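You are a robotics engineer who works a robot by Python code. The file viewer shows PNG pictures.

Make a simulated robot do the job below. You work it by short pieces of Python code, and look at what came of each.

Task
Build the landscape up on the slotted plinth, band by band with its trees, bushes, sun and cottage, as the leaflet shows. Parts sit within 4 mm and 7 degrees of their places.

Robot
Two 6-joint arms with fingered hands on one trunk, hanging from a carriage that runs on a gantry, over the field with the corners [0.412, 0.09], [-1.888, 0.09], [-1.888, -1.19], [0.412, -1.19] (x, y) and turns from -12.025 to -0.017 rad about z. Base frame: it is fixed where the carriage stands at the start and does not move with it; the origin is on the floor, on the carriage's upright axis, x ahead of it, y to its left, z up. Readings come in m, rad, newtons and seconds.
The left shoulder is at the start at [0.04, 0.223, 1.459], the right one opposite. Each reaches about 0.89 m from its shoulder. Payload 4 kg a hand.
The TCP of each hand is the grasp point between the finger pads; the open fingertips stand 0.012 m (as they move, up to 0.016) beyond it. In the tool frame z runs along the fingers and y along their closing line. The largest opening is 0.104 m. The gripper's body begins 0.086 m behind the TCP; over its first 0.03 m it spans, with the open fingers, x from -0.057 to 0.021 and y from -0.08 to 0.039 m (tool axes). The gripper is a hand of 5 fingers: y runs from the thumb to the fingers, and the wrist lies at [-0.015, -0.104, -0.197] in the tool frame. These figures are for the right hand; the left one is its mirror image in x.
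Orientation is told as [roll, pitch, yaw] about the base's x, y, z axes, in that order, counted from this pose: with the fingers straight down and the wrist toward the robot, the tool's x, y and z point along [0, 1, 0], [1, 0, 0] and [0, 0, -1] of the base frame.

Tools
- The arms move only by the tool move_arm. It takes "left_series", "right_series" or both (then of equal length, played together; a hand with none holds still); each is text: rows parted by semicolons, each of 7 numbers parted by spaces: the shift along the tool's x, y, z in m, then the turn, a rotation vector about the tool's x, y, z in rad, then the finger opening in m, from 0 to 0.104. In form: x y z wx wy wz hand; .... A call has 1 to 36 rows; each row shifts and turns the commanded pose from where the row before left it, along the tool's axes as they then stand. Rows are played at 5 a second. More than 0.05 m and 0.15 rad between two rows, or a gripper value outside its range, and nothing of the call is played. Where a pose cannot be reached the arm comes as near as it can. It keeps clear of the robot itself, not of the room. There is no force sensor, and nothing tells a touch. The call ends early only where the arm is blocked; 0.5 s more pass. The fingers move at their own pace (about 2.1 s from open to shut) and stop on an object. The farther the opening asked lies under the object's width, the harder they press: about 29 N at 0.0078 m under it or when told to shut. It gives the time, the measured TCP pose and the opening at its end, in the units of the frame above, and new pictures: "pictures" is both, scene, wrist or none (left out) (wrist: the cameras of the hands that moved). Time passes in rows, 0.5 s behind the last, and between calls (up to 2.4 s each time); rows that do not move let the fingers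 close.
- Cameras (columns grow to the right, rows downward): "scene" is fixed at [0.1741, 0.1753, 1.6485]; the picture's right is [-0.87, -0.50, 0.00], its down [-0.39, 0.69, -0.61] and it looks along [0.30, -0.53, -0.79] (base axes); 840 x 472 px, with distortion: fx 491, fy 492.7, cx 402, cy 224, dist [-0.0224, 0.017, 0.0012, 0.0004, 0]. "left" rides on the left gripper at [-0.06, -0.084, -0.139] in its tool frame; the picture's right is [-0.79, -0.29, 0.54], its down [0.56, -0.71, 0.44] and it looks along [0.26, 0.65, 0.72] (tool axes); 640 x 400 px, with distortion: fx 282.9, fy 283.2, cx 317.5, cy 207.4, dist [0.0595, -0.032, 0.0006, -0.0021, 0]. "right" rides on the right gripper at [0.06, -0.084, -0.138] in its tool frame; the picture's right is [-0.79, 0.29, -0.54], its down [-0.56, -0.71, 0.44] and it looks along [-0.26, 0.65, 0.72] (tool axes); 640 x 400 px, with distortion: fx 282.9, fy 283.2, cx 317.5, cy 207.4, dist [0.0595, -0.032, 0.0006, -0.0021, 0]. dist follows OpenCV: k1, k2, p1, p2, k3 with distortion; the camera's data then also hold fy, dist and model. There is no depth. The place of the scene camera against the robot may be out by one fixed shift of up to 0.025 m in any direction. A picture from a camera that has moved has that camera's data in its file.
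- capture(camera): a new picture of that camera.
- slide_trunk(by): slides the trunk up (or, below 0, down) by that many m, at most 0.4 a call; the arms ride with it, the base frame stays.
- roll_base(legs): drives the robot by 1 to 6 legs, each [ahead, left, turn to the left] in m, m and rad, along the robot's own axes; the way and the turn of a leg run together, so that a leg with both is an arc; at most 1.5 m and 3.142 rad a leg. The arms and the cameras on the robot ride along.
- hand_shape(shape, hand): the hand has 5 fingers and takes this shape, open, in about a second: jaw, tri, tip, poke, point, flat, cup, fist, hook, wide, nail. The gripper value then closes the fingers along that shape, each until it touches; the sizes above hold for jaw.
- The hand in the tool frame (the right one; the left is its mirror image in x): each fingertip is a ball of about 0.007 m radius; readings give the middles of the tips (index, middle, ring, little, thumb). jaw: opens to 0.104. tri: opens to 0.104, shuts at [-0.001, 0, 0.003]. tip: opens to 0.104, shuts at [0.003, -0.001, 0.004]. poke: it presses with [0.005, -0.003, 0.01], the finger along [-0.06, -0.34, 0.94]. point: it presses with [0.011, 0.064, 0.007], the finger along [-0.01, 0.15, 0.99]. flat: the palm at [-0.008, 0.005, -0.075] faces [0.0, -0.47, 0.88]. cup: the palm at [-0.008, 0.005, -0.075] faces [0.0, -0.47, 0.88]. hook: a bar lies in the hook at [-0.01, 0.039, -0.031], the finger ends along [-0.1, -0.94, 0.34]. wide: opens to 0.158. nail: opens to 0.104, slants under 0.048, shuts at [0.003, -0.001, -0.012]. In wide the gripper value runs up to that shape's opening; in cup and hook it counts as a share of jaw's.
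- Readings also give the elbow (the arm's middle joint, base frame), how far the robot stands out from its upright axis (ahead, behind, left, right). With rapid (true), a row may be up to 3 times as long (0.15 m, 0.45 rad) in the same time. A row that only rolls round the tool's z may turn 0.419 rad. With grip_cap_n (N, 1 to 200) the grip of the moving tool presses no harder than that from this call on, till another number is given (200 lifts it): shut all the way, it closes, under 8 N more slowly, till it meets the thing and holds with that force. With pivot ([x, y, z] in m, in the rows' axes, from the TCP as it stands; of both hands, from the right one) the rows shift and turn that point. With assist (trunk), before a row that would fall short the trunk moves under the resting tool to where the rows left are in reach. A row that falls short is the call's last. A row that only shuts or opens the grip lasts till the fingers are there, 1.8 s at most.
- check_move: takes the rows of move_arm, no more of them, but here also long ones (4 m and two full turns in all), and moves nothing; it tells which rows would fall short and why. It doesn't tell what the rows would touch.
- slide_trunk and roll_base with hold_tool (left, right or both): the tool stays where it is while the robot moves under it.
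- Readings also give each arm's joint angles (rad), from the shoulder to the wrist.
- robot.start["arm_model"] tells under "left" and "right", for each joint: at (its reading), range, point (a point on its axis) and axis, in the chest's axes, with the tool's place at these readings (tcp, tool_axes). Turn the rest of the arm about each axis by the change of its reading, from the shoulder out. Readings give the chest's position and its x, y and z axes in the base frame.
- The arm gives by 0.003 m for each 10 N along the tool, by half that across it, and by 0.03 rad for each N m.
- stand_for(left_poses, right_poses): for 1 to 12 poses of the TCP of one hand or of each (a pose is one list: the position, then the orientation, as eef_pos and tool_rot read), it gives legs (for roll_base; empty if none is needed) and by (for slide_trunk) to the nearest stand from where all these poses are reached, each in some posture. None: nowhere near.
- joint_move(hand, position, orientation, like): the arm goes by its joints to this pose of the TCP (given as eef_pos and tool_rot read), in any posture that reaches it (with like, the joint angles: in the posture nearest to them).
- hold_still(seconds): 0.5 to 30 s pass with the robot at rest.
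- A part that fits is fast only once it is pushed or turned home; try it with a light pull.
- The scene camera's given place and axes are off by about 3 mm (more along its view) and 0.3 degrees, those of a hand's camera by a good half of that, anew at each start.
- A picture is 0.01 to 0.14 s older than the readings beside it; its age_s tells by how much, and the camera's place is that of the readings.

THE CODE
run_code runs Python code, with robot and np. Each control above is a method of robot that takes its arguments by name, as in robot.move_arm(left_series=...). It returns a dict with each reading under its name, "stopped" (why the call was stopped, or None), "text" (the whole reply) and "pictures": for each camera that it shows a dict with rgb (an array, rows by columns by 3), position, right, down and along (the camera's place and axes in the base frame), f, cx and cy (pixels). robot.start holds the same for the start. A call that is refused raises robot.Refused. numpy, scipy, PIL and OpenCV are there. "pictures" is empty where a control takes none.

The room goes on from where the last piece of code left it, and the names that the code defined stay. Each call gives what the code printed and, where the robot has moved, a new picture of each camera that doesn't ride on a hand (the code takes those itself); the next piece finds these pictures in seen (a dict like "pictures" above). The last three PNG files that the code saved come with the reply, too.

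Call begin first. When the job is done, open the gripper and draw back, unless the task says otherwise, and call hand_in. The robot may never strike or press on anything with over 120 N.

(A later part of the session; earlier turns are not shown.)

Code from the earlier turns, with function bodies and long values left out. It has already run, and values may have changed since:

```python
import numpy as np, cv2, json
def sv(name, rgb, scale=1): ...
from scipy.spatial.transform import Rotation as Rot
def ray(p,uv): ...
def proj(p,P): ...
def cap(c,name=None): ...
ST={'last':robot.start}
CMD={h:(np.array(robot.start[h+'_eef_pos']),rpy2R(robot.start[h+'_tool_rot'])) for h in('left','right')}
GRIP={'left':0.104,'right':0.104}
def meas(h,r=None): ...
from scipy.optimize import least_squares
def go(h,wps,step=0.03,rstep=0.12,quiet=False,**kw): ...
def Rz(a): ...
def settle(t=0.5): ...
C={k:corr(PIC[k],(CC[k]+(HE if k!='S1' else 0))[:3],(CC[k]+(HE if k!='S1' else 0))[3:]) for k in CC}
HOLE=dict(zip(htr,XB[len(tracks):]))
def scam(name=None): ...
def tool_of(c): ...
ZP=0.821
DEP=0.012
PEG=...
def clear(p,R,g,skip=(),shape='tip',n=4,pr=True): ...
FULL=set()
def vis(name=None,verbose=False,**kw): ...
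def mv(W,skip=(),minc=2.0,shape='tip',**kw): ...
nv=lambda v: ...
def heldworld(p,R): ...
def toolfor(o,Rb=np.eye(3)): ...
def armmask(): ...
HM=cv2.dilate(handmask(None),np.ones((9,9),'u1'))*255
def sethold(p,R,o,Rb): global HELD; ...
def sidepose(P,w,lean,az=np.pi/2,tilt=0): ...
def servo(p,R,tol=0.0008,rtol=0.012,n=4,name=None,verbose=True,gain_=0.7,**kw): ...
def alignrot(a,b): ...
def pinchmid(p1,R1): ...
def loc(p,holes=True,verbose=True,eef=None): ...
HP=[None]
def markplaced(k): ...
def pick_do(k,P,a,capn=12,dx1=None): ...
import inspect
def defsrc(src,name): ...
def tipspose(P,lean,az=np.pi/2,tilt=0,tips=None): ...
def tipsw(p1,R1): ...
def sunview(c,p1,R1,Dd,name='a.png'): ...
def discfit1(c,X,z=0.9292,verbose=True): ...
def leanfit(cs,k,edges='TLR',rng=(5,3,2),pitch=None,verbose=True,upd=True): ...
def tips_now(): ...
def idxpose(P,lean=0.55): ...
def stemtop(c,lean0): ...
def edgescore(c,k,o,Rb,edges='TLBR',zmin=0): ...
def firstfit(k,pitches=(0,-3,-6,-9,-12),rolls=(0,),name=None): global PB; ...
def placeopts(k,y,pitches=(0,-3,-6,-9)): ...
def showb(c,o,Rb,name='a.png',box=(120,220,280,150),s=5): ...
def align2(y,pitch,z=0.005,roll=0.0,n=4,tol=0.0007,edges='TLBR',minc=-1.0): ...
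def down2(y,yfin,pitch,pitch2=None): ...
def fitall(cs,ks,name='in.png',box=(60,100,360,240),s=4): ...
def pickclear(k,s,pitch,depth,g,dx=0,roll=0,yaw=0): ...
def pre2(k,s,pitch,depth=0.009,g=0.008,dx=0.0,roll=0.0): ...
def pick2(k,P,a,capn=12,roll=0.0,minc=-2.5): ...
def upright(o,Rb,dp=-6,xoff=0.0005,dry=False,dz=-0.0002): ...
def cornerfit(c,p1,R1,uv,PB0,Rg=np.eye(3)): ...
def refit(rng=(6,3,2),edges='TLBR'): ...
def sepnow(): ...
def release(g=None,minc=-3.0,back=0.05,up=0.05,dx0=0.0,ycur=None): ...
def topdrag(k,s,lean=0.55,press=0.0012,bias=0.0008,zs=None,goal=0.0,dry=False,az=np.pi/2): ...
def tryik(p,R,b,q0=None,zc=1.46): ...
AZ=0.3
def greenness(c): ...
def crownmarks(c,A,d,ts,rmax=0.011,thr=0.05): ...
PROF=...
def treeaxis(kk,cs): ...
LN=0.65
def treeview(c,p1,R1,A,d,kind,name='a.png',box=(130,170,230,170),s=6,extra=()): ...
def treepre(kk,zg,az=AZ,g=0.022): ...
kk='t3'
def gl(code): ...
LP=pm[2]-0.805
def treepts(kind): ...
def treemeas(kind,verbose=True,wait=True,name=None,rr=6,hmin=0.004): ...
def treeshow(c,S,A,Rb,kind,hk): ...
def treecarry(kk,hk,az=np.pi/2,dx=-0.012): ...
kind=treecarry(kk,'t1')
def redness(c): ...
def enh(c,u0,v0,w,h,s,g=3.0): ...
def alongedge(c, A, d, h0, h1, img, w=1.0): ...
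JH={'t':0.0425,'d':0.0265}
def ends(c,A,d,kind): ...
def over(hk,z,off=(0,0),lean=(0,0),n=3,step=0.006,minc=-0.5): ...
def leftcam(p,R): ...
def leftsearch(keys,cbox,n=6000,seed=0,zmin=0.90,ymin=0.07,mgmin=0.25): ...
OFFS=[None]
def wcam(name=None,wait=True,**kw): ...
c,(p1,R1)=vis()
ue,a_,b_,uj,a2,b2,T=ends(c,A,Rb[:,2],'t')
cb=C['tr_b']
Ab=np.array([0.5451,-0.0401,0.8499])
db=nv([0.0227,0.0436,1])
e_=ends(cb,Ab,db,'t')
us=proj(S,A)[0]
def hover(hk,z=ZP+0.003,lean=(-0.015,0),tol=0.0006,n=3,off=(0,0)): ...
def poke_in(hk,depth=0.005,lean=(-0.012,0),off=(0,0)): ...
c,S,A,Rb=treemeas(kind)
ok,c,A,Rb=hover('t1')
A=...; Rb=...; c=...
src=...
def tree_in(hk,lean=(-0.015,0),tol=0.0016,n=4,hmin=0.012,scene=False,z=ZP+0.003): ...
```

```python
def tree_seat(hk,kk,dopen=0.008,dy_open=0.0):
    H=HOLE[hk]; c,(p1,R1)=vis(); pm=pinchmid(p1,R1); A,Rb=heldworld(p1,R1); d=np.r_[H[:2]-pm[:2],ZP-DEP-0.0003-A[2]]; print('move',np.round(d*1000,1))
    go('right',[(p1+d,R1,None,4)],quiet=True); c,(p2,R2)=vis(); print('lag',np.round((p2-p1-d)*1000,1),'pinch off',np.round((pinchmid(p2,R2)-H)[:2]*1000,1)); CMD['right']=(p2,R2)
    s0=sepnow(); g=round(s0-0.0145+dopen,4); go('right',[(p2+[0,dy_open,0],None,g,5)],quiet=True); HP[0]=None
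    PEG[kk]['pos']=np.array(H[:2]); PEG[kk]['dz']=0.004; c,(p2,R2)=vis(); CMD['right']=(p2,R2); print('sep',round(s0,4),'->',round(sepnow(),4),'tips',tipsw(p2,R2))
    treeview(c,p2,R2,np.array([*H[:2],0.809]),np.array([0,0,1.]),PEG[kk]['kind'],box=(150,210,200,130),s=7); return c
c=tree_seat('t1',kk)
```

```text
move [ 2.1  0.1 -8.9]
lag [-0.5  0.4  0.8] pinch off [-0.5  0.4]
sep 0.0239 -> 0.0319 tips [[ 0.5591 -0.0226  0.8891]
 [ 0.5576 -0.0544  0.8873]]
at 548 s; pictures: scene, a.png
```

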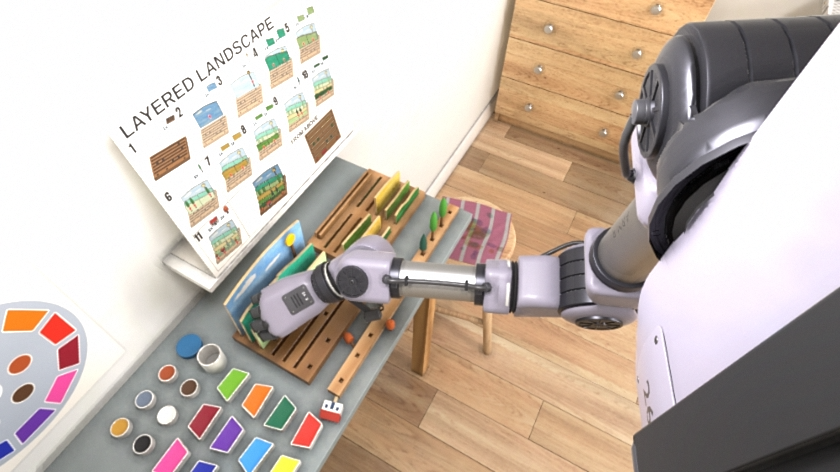

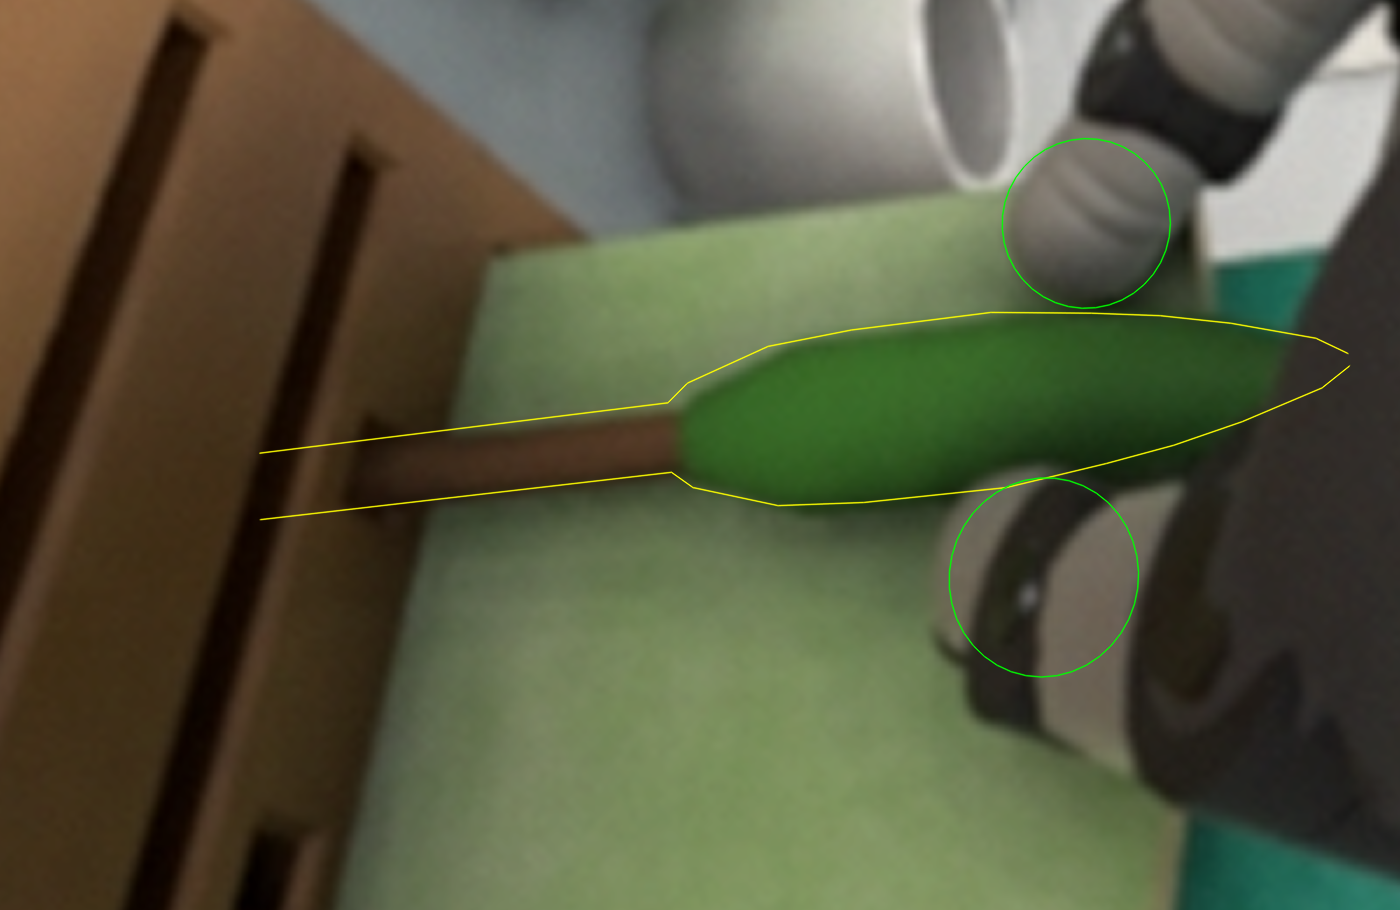

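```python
def treelean(kk,cs,verbose=True):
    v=PEG[kk]; kind=v['kind']; piv=np.array([*v['pos'],0.815]); l=np.array(v.get('lean',[0,0.]),float); am=armmask()
    ts=np.arange(0.046,0.092,0.004) if kind=='t' else np.arange(0.03,0.066,0.004)
    for it in range(2):
        d=nv([*l,1]); obs=[]
        for c_ in cs:
            us=[m[0] for m in crownmarks(c_,piv,d,ts,rmax=0.0115) if abs(m[1]-2*np.interp(0.811+m[2],*PROF[kind]))<(0.002 if c_['rgb'].shape[0]==400 else 0.003)]
            mk=HM if c_['rgb'].shape[0]==400 else am; obs.append((c_,[u for u in us if not mk[int(u[1]),int(u[0])]]))
        def f(x):
            r=[]
            for c_,us in obs:
                for u in us:
                    O_,v_=ray(c_,u); r.append((piv-O_)@nv(np.cross(v_,[x[0],x[1],1]))/(0.0003 if c_['rgb'].shape[0]==400 else 0.0006)/np.sqrt(max(len(us),3)/3))
            return np.r_[r,x/0.05]
        l=least_squares(f,l,loss='soft_l1').x
    v['lean']=l
    if verbose: print(kk,'lean deg',np.round(np.degrees(l),1),'n',[len(u) for _,u in obs])
    return l
def tree_leave(kk,dy=0.0):
    p,R=CMD['right']; mv([(p+[-0.006,dy,0.004],None,None,2),(p+[-0.02,dy,0.016],None,None,2),(p+[-0.05,dy,0.05],None)],skip=[kk],minc=-1.5,step=0.012,quiet=True)
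    c=wcam(kk+'_in'); S=scam(); l=treelean(kk,[c,S]); piv=np.array([*PEG[kk]['pos'],0.815]); d=nv([*l,1]); u=proj(c,piv+d*0.04)[0]
    treeview(c,*tool_of(c),piv-d*0.006,d,PEG[kk]['kind'],box=(int(u[0])-100,int(u[1])-70,200,140),s=6); return c
c=tree_leave(kk,dy=-0.0007); _=[leanfit([c],b) for b in('lgL',)]
```

```text
path clearance (4.1, 'lgL', 'index0')
loc: leaf 0 holes ['t2', 'b1', 'cot'] slots 21 corr [ 1.5 -1.3  0.9  0.4  1.3  0.2] rms 0.42 0.17
t3 lean deg [ 1.1 -0. ] n [11, 3]
  fit lgL {'T': (14, -0.06), 'L': (14, 0.0), 'R': (0, None)} out 9
  bottom [ 0.5706 -0.0616  0.8092] rpy deg [-0.   0.1  0. ] shift [0.  0.3 0.2]
at 550 s; pictures: scene, a.png
```

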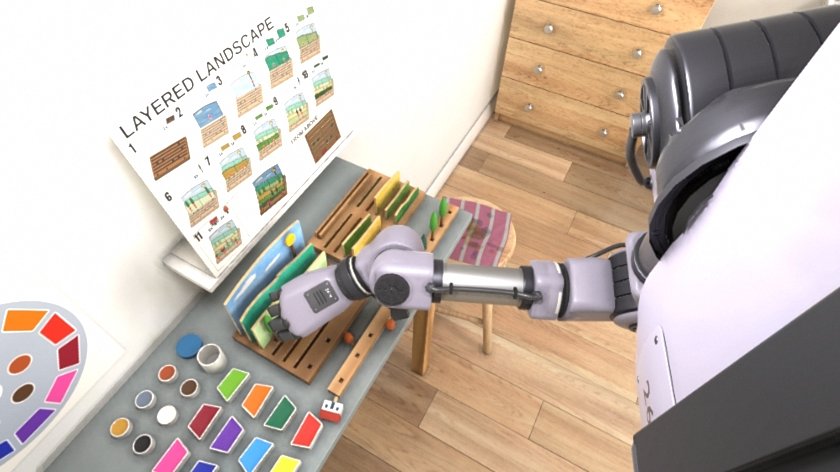

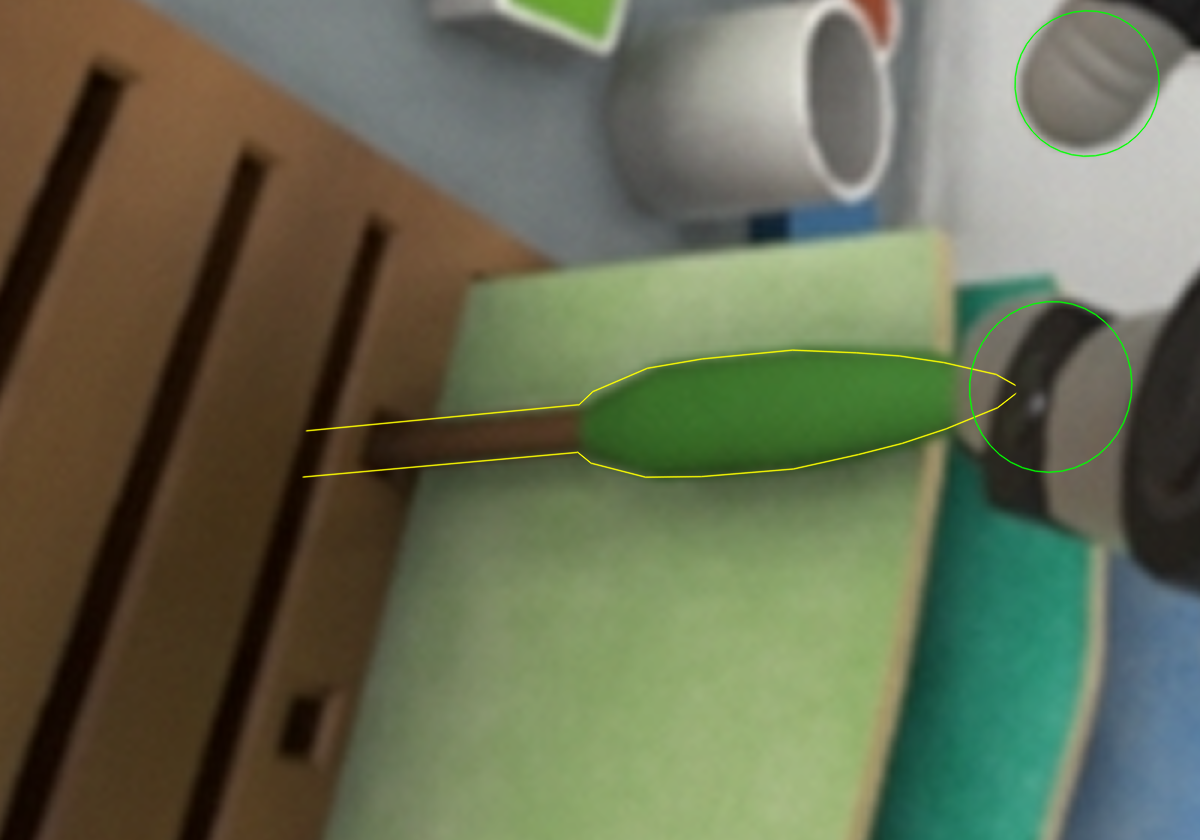

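```python
def treego(kk,az=AZ):
    v=PEG[kk]; top=PROF[v['kind']][0][-1]; p,R=CMD['right']
    W=[(np.array([p[0]-0.01,p[1],max(p[2],0.965)]),None,0.022),sidepose(np.array([0.48,(p[1]+v['pos'][1])/2,0.975]),0.013,LN,az=0.9),sidepose(np.array([*v['pos'],0.96]),0.013,LN,az=az),sidepose(np.array([*v['pos'],top+0.02]),0.013,LN,az=az)]
    mv(W,step=0.025,quiet=True)
def wcam(name=None,wait=True,verbose=False,**kw):
    if wait: settle(0.5)
    pe,Re=meas('right'); c=loc(cap('right'),eef=(pe,Re),verbose=verbose,**kw); d=tool_of(c)[0]-pe
    if c.get('ny',0)>=2 or OFFS[0] is None: OFFS[0]=(d,pe)
    elif np.linalg.norm(pe-OFFS[0][1])<0.08:
        dy=OFFS[0][0][1]-d[1]
        if c.get('ny',0)==0 or abs(dy)>0.0012: print('  (few marks: y taken from the last good fix, %.1f mm)'%(dy*1000)); c['position']=c['position']+[0,dy,0]
    else: print('  (few marks and no near fix)')
    if name: C[name]=c
    return c
kk='t2'; treego(kk); P,w=treepre(kk,0.886)
```

```text
path clearance (18.6, 't2', 'thumb0')
t2 shift mm [-1.4  1.7] [6, 8]
path clearance (4.9, 't2', 'index0')
 servo 0 err mm [0.  0.3 0.1] mrad [-0.9 -4.  -0.7]
tips [[ 0.4346 -0.3706  0.8867]
 [ 0.3975 -0.377   0.8843]] axis from mid: along -0.0 across 0.5
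at 559 s; pictures: scene, a.png
```

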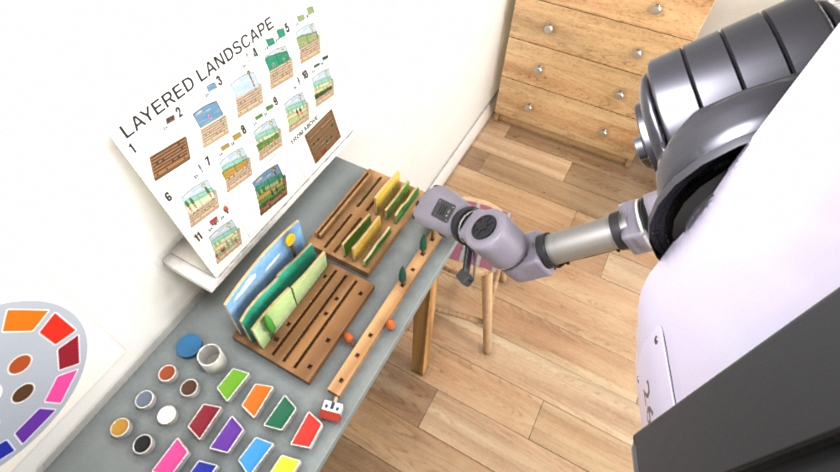

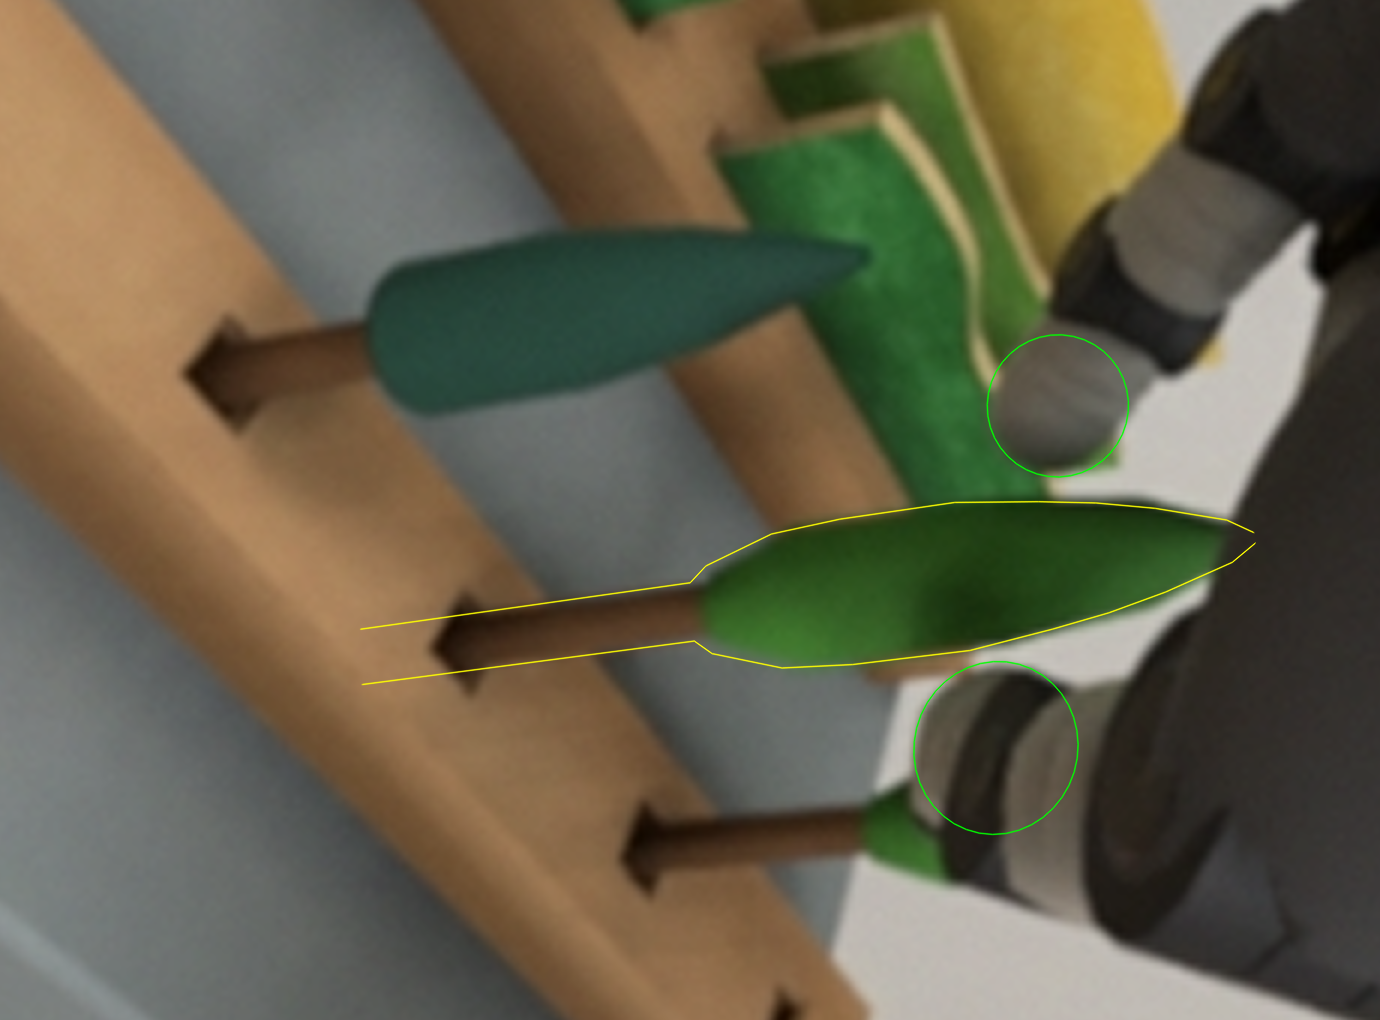

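```python
JOFF={'t':-1.05,'d':None}
ca=C['tr_a']
for q_,y_ in (('t',-0.2925),('t',-0.376),('d',-0.2505),('d',-0.334)):
    A_=np.array([0.4175,y_,0.805]); e_=ends(ca,A_,np.array([0,0,1.]),q_); print(q_,y_,np.round((e_[3]-proj(ca,A_+[0,0,JH[q_]])[0])@e_[6],2),e_[4:6])
def treeaxis(kk,cs):
    v=PEG[kk]; kind=v['kind']; A=np.array([*v['pos'],0.812]); d=np.array([0,0,1.]); ts=np.arange(0.047,0.088,0.005) if kind=='t' else np.arange(0.027,0.062,0.005); c_=cs[0]
    us=[m[0] for m in crownmarks(c_,A,d,ts) if abs(m[1]-2*np.interp(0.812+m[2],*PROF[kind]))<0.0025 and not HM[int(m[0][1]),int(m[0][0])]]
    A0=np.array([*v['pos'],0.805]); e_=ends(c_,A0,d,kind)
    def f(x):
        r=[]
        for u in us:
            O_,v_=ray(c_,u); r.append((A+[x[0],x[1],0]-O_)@nv(np.cross(v_,d))/0.0003/np.sqrt(max(len(us),3)/3))
        return np.r_[r,((e_[3]-proj(c_,A0+[x[0],x[1],JH[kind]])[0])@e_[6]-JOFF[kind])/0.5,x/0.0015]
    s=least_squares(f,np.zeros(2),x_scale=1e-3); print(kk,'shift mm',np.round(s.x*1000,1),len(us)); return A[:2]+s.x
PEG[kk]['pos']=np.array([0.4175,-0.376]); PEG[kk]['pos']=treeaxis(kk,[c if False else wcam()])
def treecentre(kk,zg,az=AZ):
    v=PEG[kk]; w=2*np.interp(zg,*PROF[v['kind']]); P=np.array([*v['pos'],zg])
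    c=servo(*sidepose(P,w,LN,az=az),tol=0.0008,n=3); p1,R1=tool_of(c); v['pos']=treeaxis(kk,[c]); P=np.array([*v['pos'],zg]); tw=tipsw(p1,R1); n_=nv(tw[0]-tw[1]); off=P-tw.mean(0)
    print('axis from mid: along',round(off@n_*1000,1),'across',round(off@np.cross(n_,[0,0,1])*1000,1)); treeview(c,p1,R1,np.array([*v['pos'],0.805]),np.array([0,0,1.]),v['kind'])
treecentre(kk,0.886)
```

```text
t -0.2925 -3.16 (np.float32(0.16834478), np.float32(-0.2641414))
t -0.376 -1.38 (np.float32(0.1725433), np.float32(-0.2729838))
d -0.2505 -3.14 (np.float32(0.17313248), np.float32(-0.24618553))
d -0.334 0.85 (np.float32(0.19139351), np.float32(-0.23727924))
t2 shift mm [-0.  -0.2] 3
 servo 0 err mm [-0.3  0.2 -0.2] mrad [-1.3 -4.8 -1.1]
t2 shift mm [-0.2  0.3] 3
axis from mid: along 0.1 across 0.1
at 560 s; pictures: scene, a.png
```

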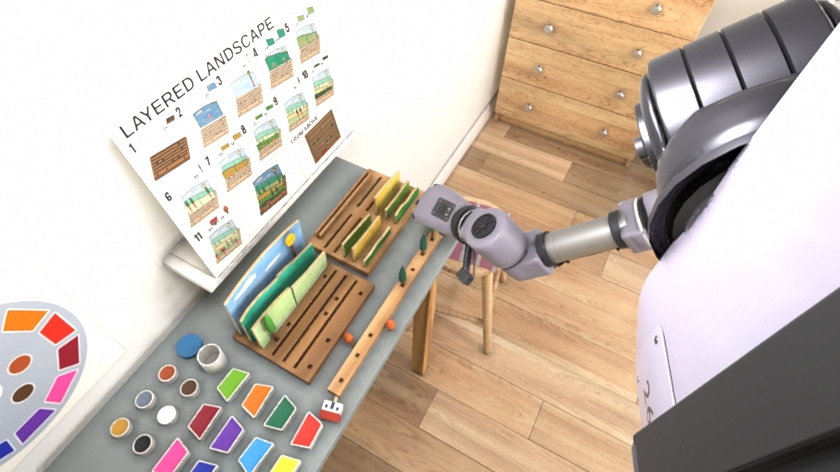

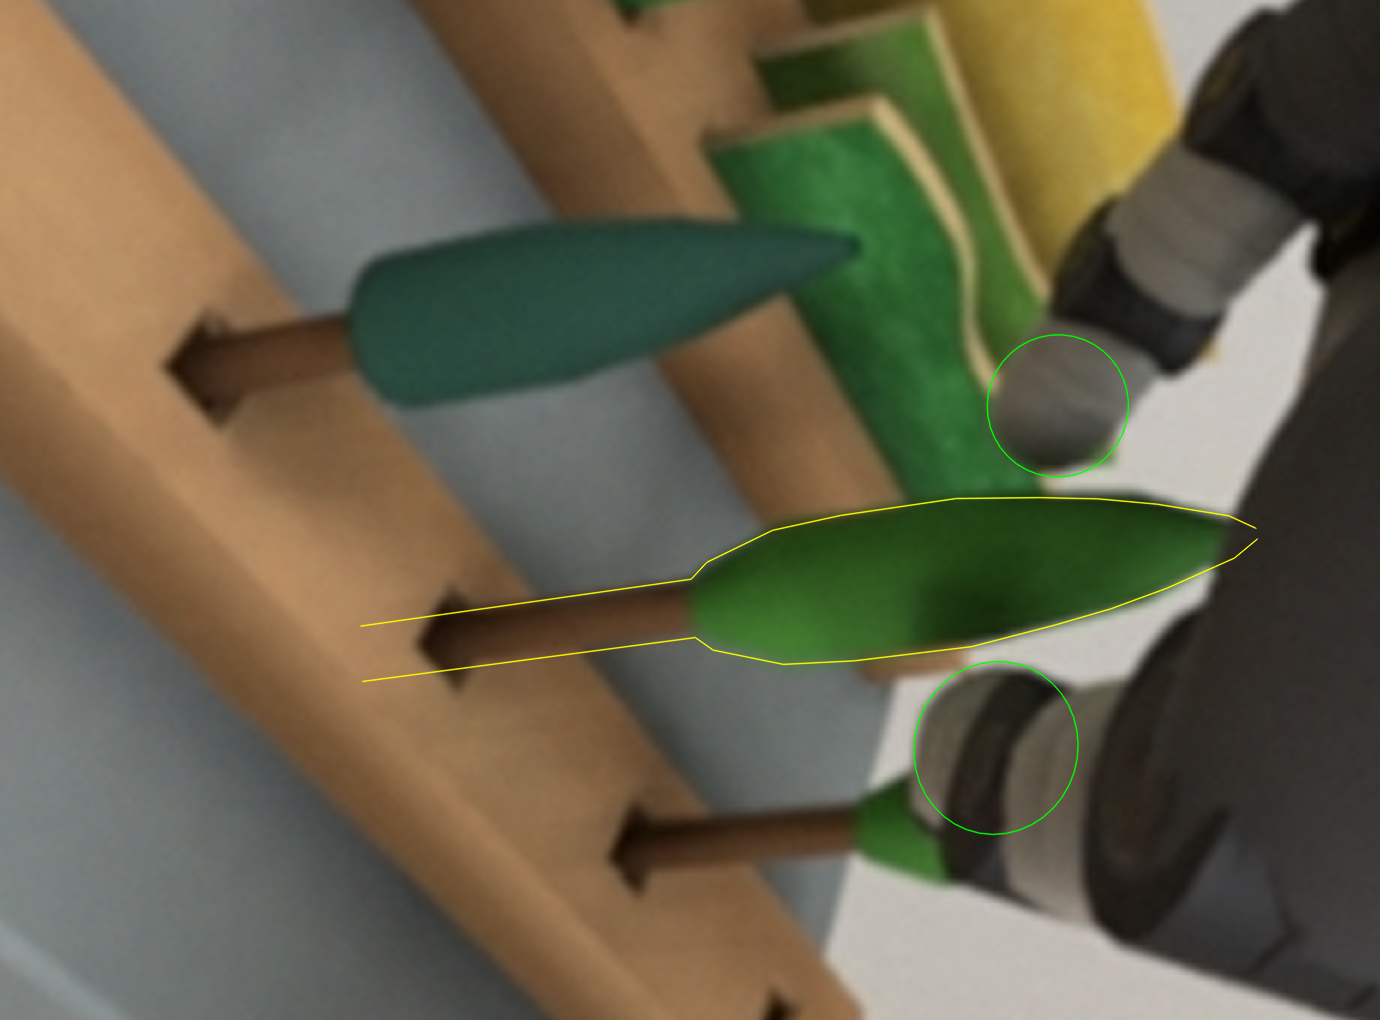

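```python
def treegrab(kk,capn=10):
    global LP
    r=go('right',[(None,None,0.0,5)],grip_cap_n=capn,quiet=True); c,(p1,R1)=vis(); CMD['right']=(p1,R1); print('closed',r['right_opening'],round(sepnow(),4),'pinch off',np.round((pinchmid(p1,R1)[:2]-PEG[kk]['pos'])*1000,1))
    if not 0.019<sepnow()<0.03: treeview(c,p1,R1,np.array([*PEG[kk]['pos'],0.805]),np.array([0,0,1.]),PEG[kk]['kind']); raise RuntimeError('bad grip')
    pm=pinchmid(p1,R1); d0=nv(pm-np.array([*PEG[kk]['pos'],0.811])); LP=pm[2]-0.805; A0=pm-d0*LP; sethold(p1,R1,A0,alignrot(np.array([0,0,1.]),d0))
    dxy=np.r_[PEG[kk]['pos']-pm[:2],0]
    go('right',[(p1+dxy*0.5+[0,0,0.003],None,None,2),(p1+dxy*0.7+[0,0,0.014],None,None,4),(p1+dxy*0.7+[0,0,0.032],None,None,3)],quiet=True)
    c,(p1,R1)=vis(); CMD['right']=(p1,R1); o,Rb=heldworld(p1,R1); print('lifted',round(sepnow(),4)); treeview(c,p1,R1,o,Rb[:,2],PEG[kk]['kind'],name='b.png',s=4)
    if not 0.019<sepnow()<0.03: raise RuntimeError('lost')
def treecarry(kk,hk,az=np.pi/2,dx=-0.013,zend=0.85):
    kind=PEG[kk]['kind']; PEG[kk]['pos']=None; HP[0]=treepts(kind); p,R=CMD['right']; o,Rb=heldworld(p,R); H=HOLE[hk]
    Rt=alignrot(Rb[:,2],np.array([0,0,1.]))@Rb; R2=Rz(az-AZ)@Rt; zc=0.922
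    W=[(p+[0,0,zc-o[2]],None),toolfor([0.47,(o[1]+H[1])/2,zc],Rz((az-AZ)*0.6)@Rt),toolfor([H[0]+dx-0.015,H[1],zc-0.03],R2),toolfor([H[0]+dx,H[1],zend],R2)]
    mv(W,step=0.015,rstep=0.08,minc=1.5,quiet=True); return kind
treegrab(kk); kind=treecarry(kk,'t2'); FULL.add('t2')
c,S,A,Rb=treemeas(kind); treeshow(c,S,A,Rb,kind,'t2'); print(c.get('ny'))
```

```text
closed 0.0116 0.0235 pinch off [-0.9 -0.1]
lifted 0.0231
path clearance (17.1, 'lgL', 'held')
  tip [ 0.5441 -0.0715  0.851 ] lean deg [ 0.7 -0.8] shift [-0.7 -0.   0.3 -0.7] n 15 2 end 0.1 lag [-0.7  0.7  0.9] thumb [-0.0001, -0.0121, 0.0018] t 572.8
3
at 573 s; pictures: scene, b.png, a.png, c.png
```

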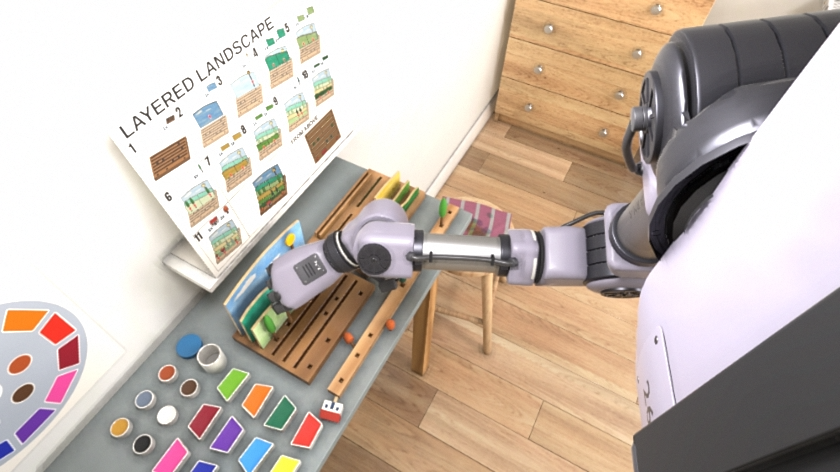

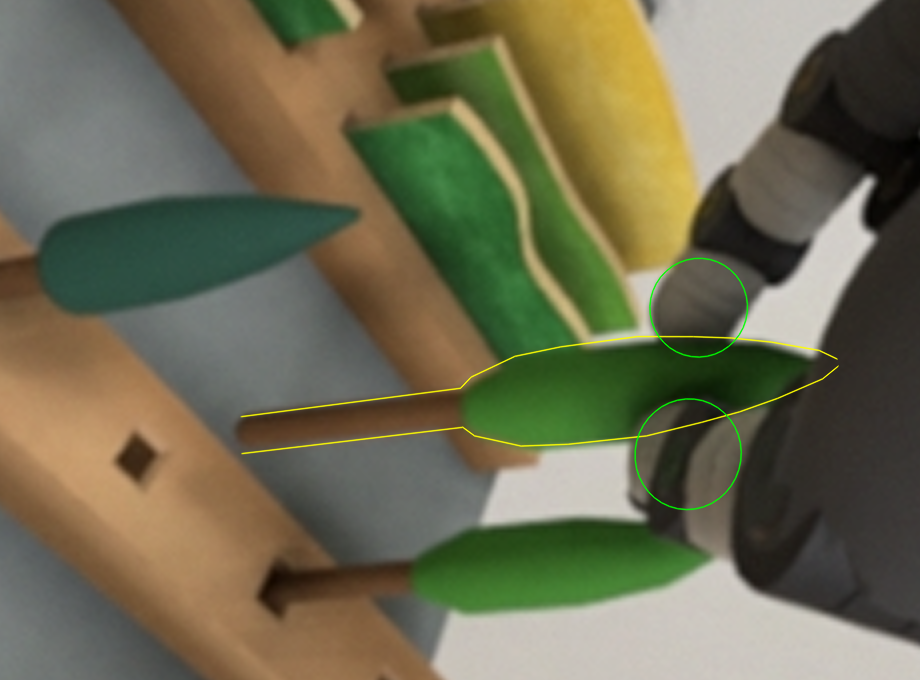

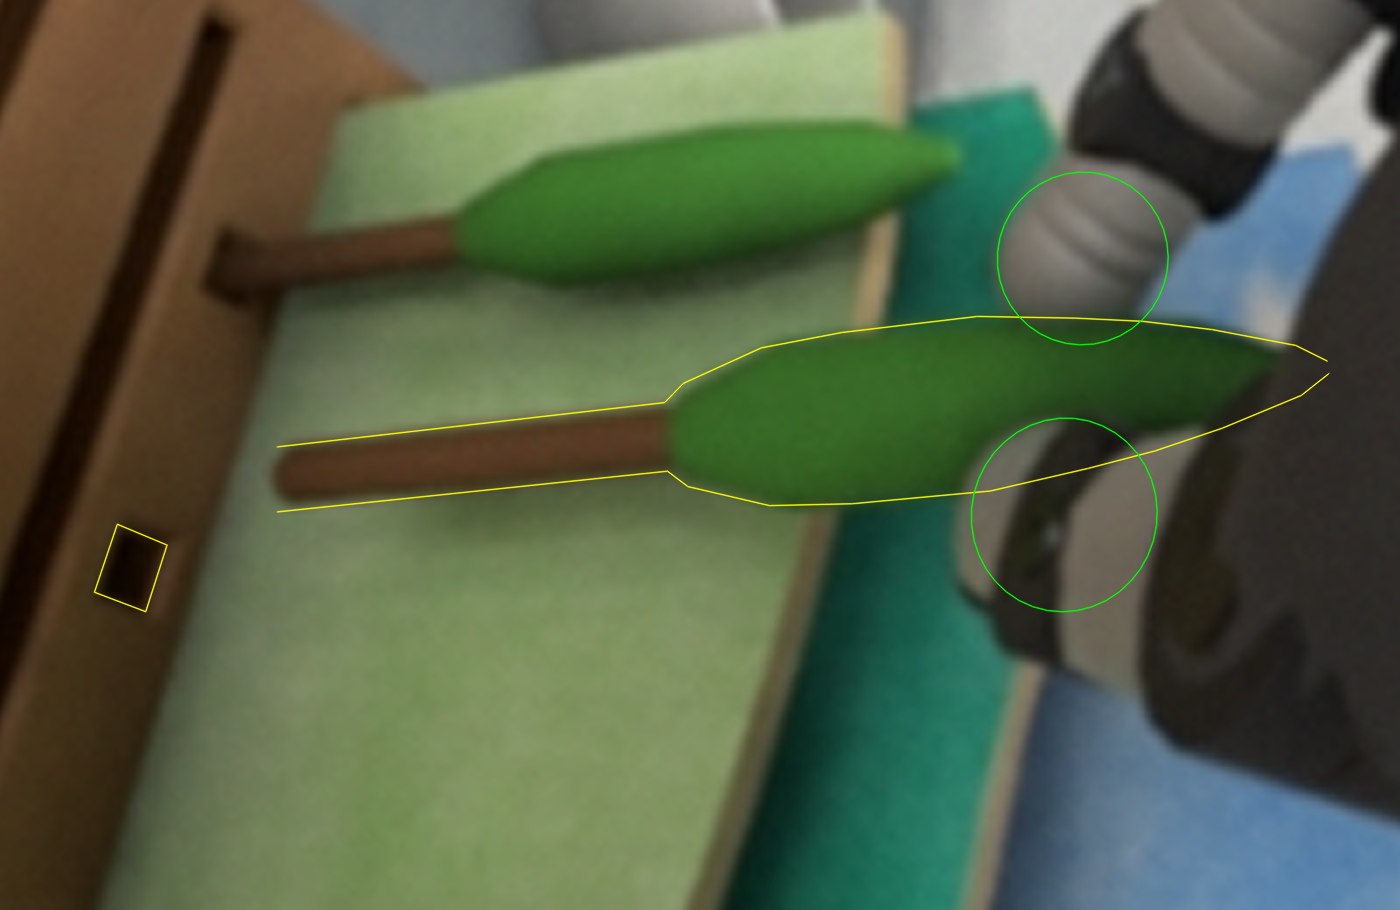

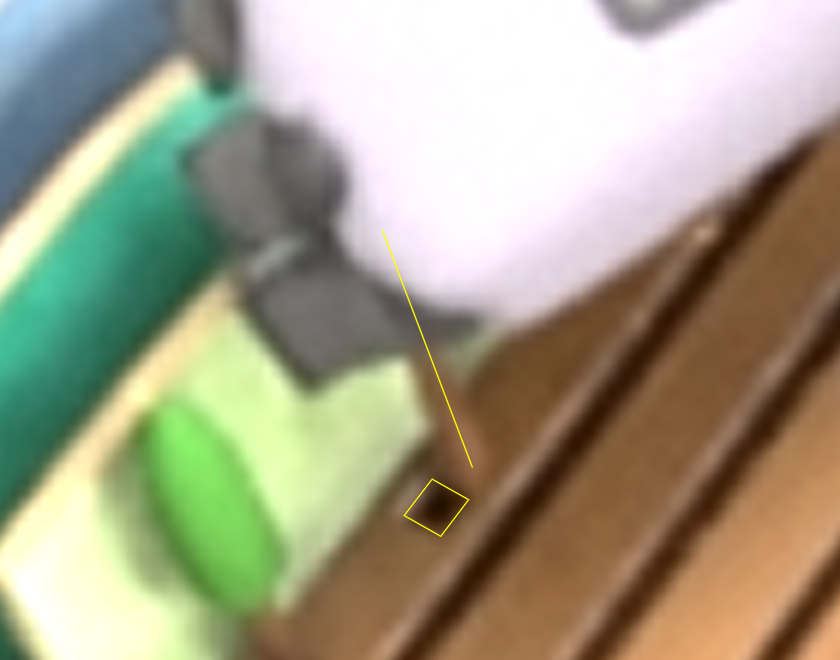

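```python
LE=(-0.015,-0.012)
over('t2',ZP+0.014,off=(-0.003,0),lean=LE); over('t2',ZP+0.003,lean=LE)
out=tree_in('t2',lean=LE,n=6)
```

```text
clearance (6.4, 'lgL', 'held')
  clearance (3.4, 'lgL', 'held')
  tip [ 0.5585 -0.0777  0.8242] lean deg [0.1 2.9] shift [-0.1 -4.3  0.6  0.5] n 19 0 end None lag [ 1.  -0.5  0.1] thumb [-0.0002, -0.0107, 0.0021] t 575.5
  err [ 0.1 -5.1] ny 3
  clearance (2.8, 'lgL', 'held')
  tip [ 0.558  -0.0732  0.8243] lean deg [-1.2 -0.5] shift [-0. -0.  0. -0.] n 19 0 end None lag [-0.9 -0.2  0.2] thumb [-0.0002, -0.0107, 0.0021] t 576.7
  err [-0.4 -0.5] ny 3
lag [-0.4  1.1 -1.2] tip [ 0.5581 -0.0715  0.8158] junction moved px [-0.2  0. ] [-0.0002 -0.0107  0.0021]
at 578 s; pictures: scene, a.png, c.png
```

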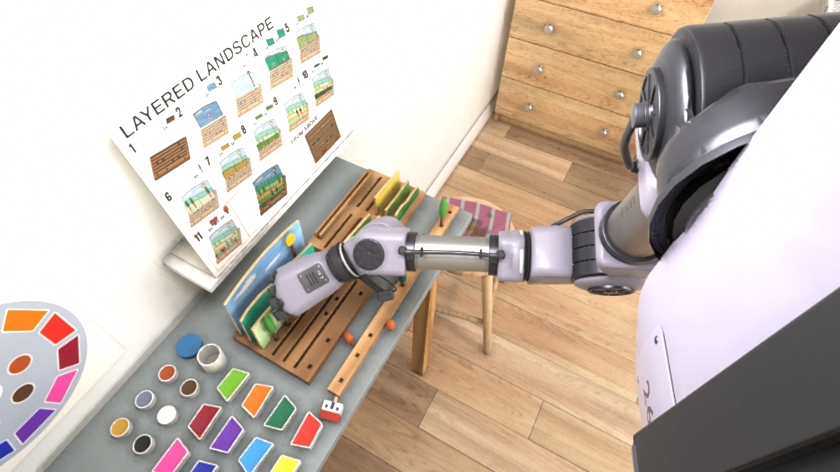

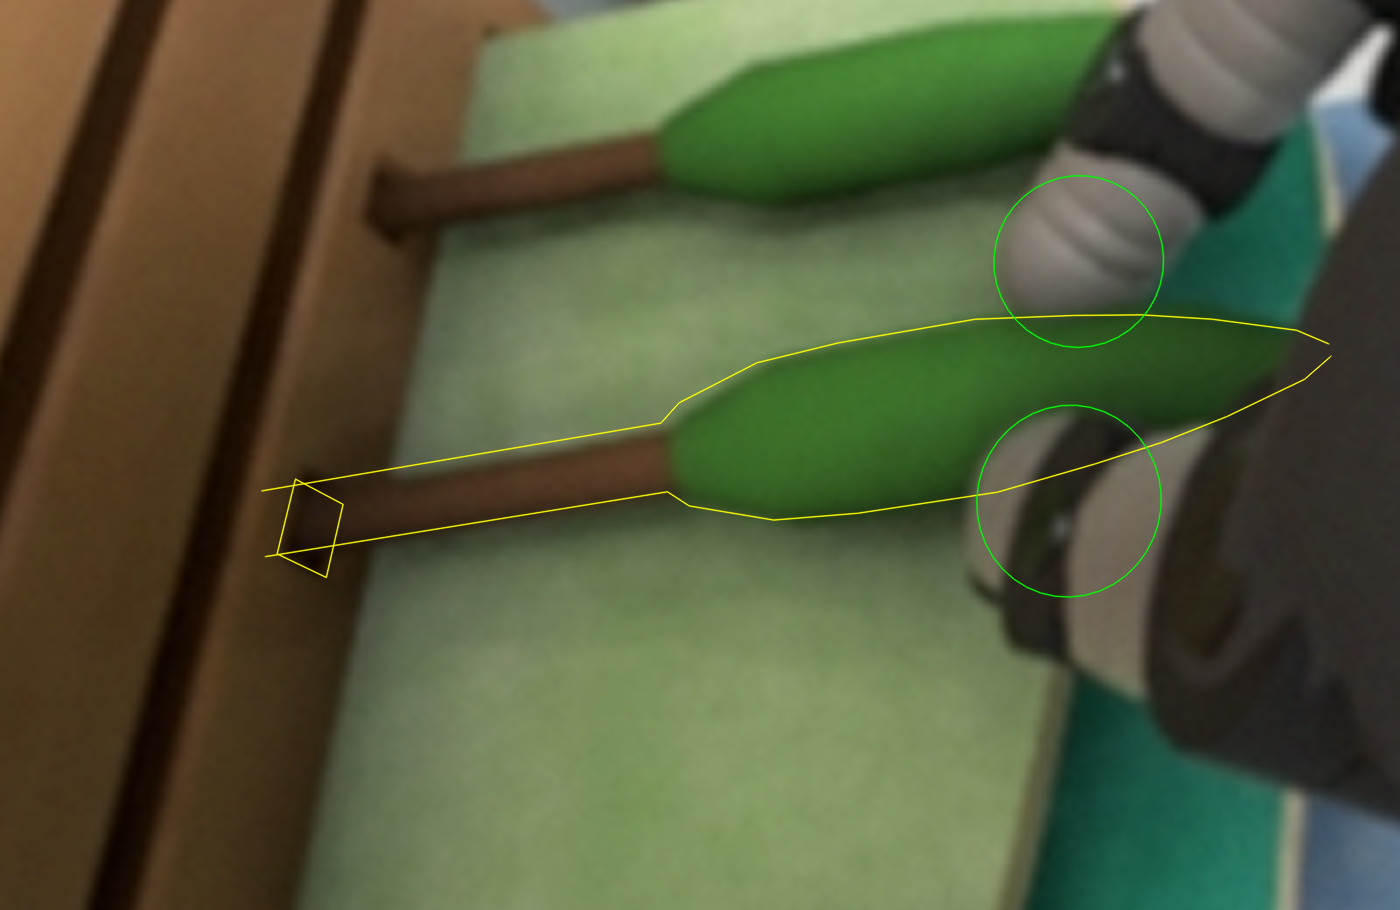

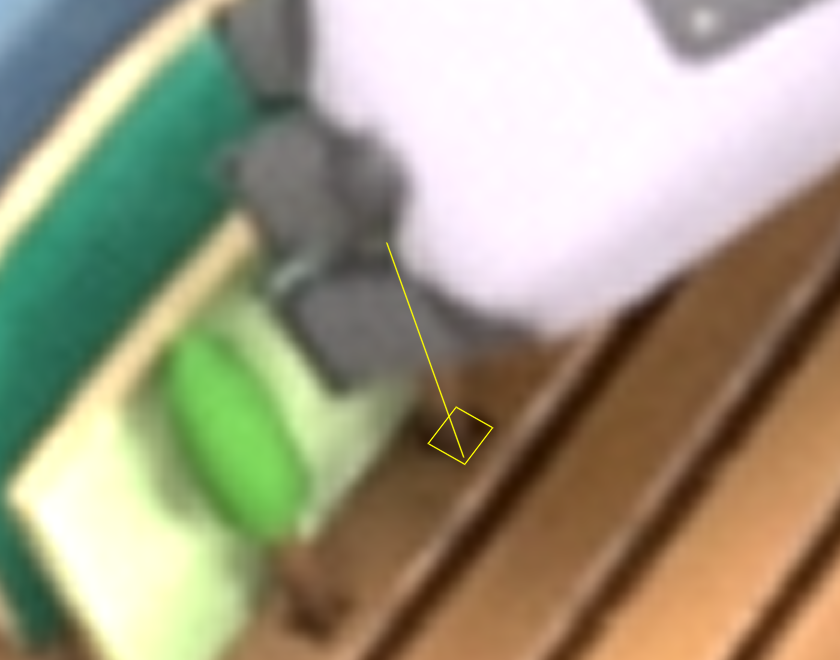

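```python
c=tree_seat('t2',kk,dopen=0.008,dy_open=-0.001); import shutil; shutil.copy('a.png','b.png')
if sepnow()>0.0295:
    c=tree_leave(kk,dy=0.0); treelean('t3',[c,scam()])
```

```text
move [ 2.4 -1.5 -7.2]
lag [0.5 0.7 0. ] pinch off [0.5 0.7]
sep 0.0221 -> 0.0265 tips [[ 0.5588 -0.0596  0.8907]
 [ 0.5574 -0.0861  0.8898]]
at 582 s; pictures: scene, a.png, b.png
```

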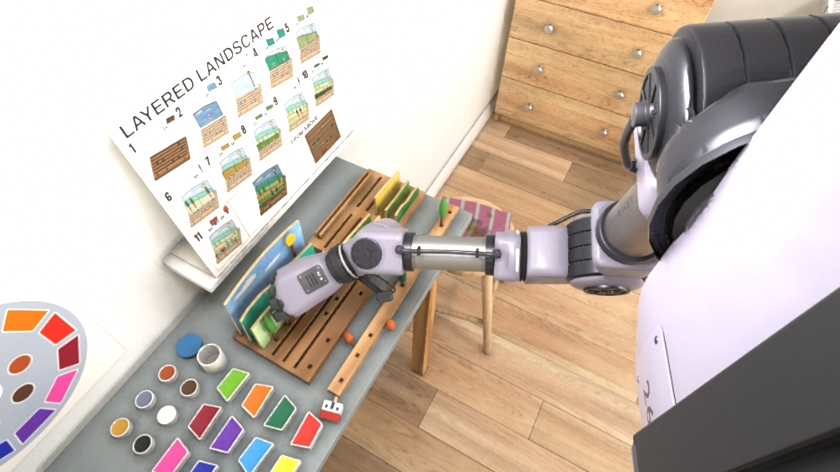

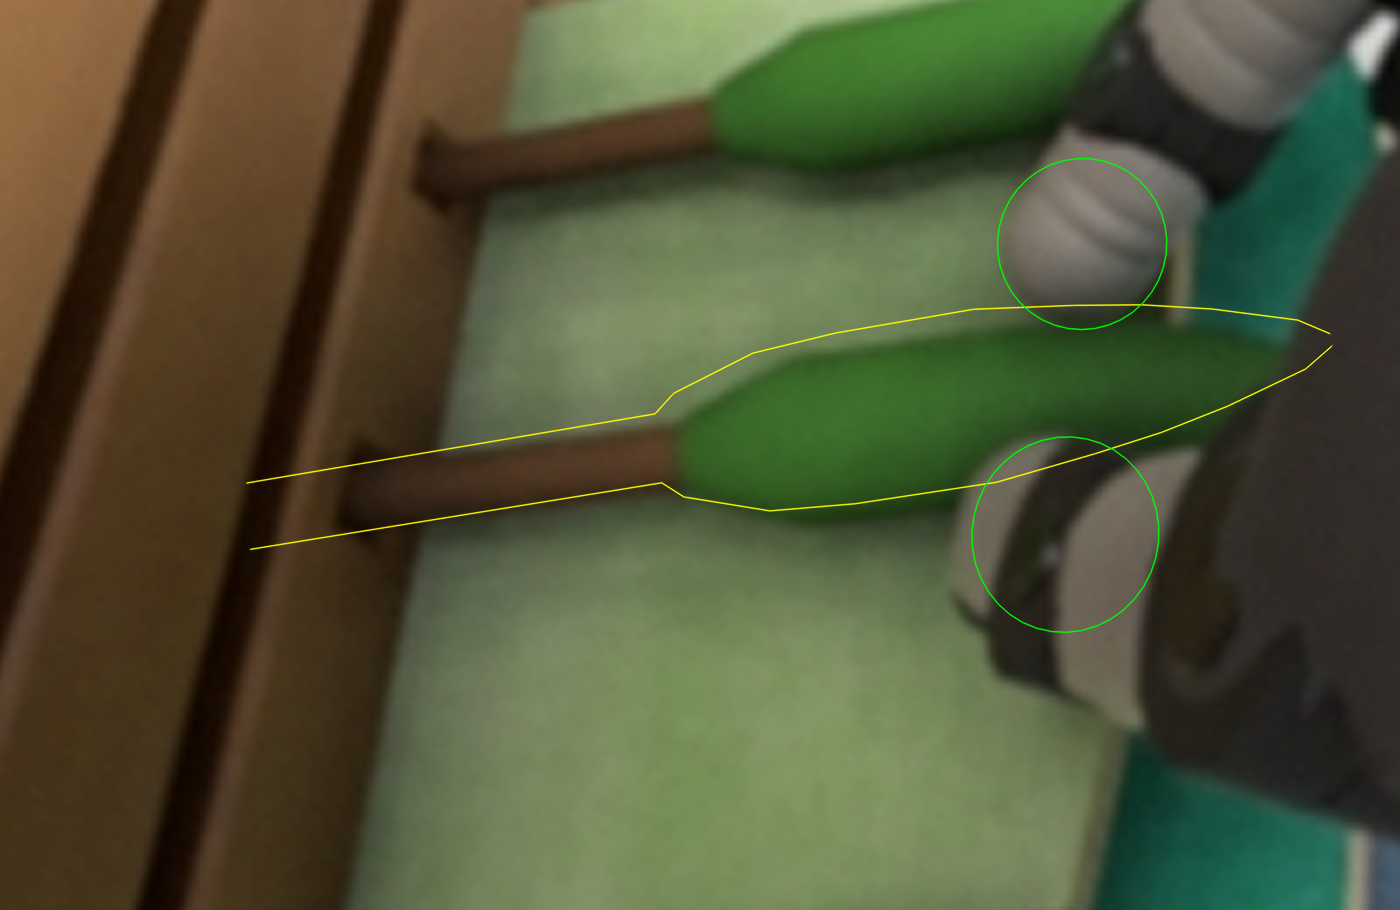

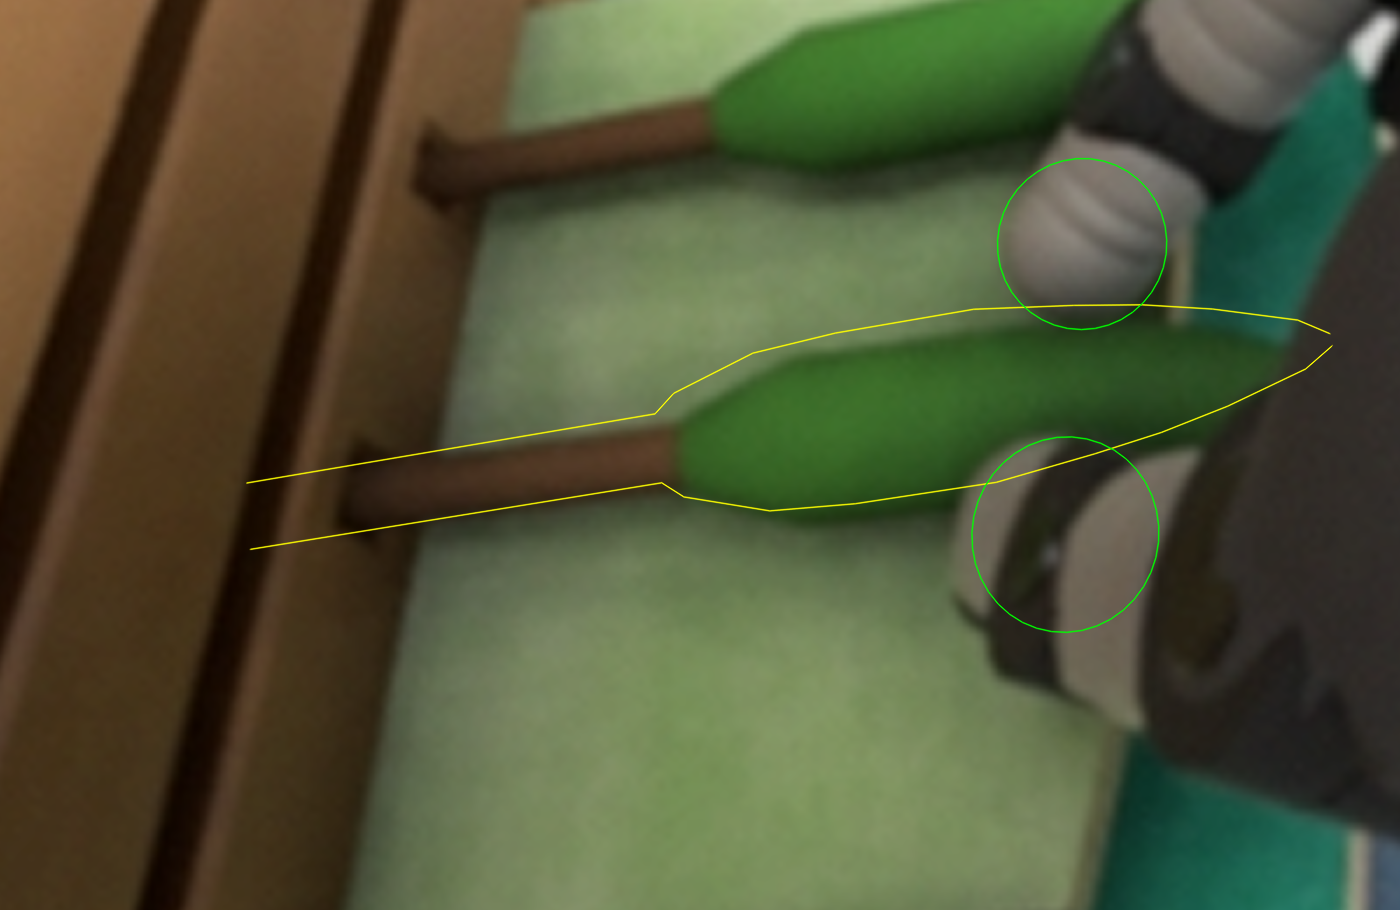

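```python
print(GRIP['right'],ST['last']['right_opening'])
p,R=CMD['right']; go('right',[(p+[0,-0.0007,0],None,GRIP['right']+0.0035,4)],quiet=True); c,(p2,R2)=vis(); CMD['right']=(p2,R2); print(sepnow(),tipsw(p2,R2)); clear(p2,R2,sepnow()-0.0155,skip=[kk])
treeview(c,p2,R2,np.array([*HOLE['t2'][:2],0.809]),np.array([0,0,1.]),'t',box=(150,210,200,130),s=7,name='b.png')
if sepnow()>0.0295:
    c=tree_leave(kk,dy=0.0); treelean('t3',[c,scam()])
```

```text
0.0156 0.0146
0.03267552600953809 [[ 0.5585 -0.0587  0.891 ]
 [ 0.5565 -0.0912  0.8879]]
[(2.1, 'lgL', 'index0'), (3.6, 't3', 'index0'), (15.5, 'lgR', 'thumb0'), (26.7, 'tealL', 'index0')]
path clearance (4.7, 't3', 'index0')
t2 lean deg [0.8 0.6] n [10, 12]
t3 lean deg [ 0.8 -0. ] n [11, 10]
at 586 s; pictures: scene, b.png, a.png
```

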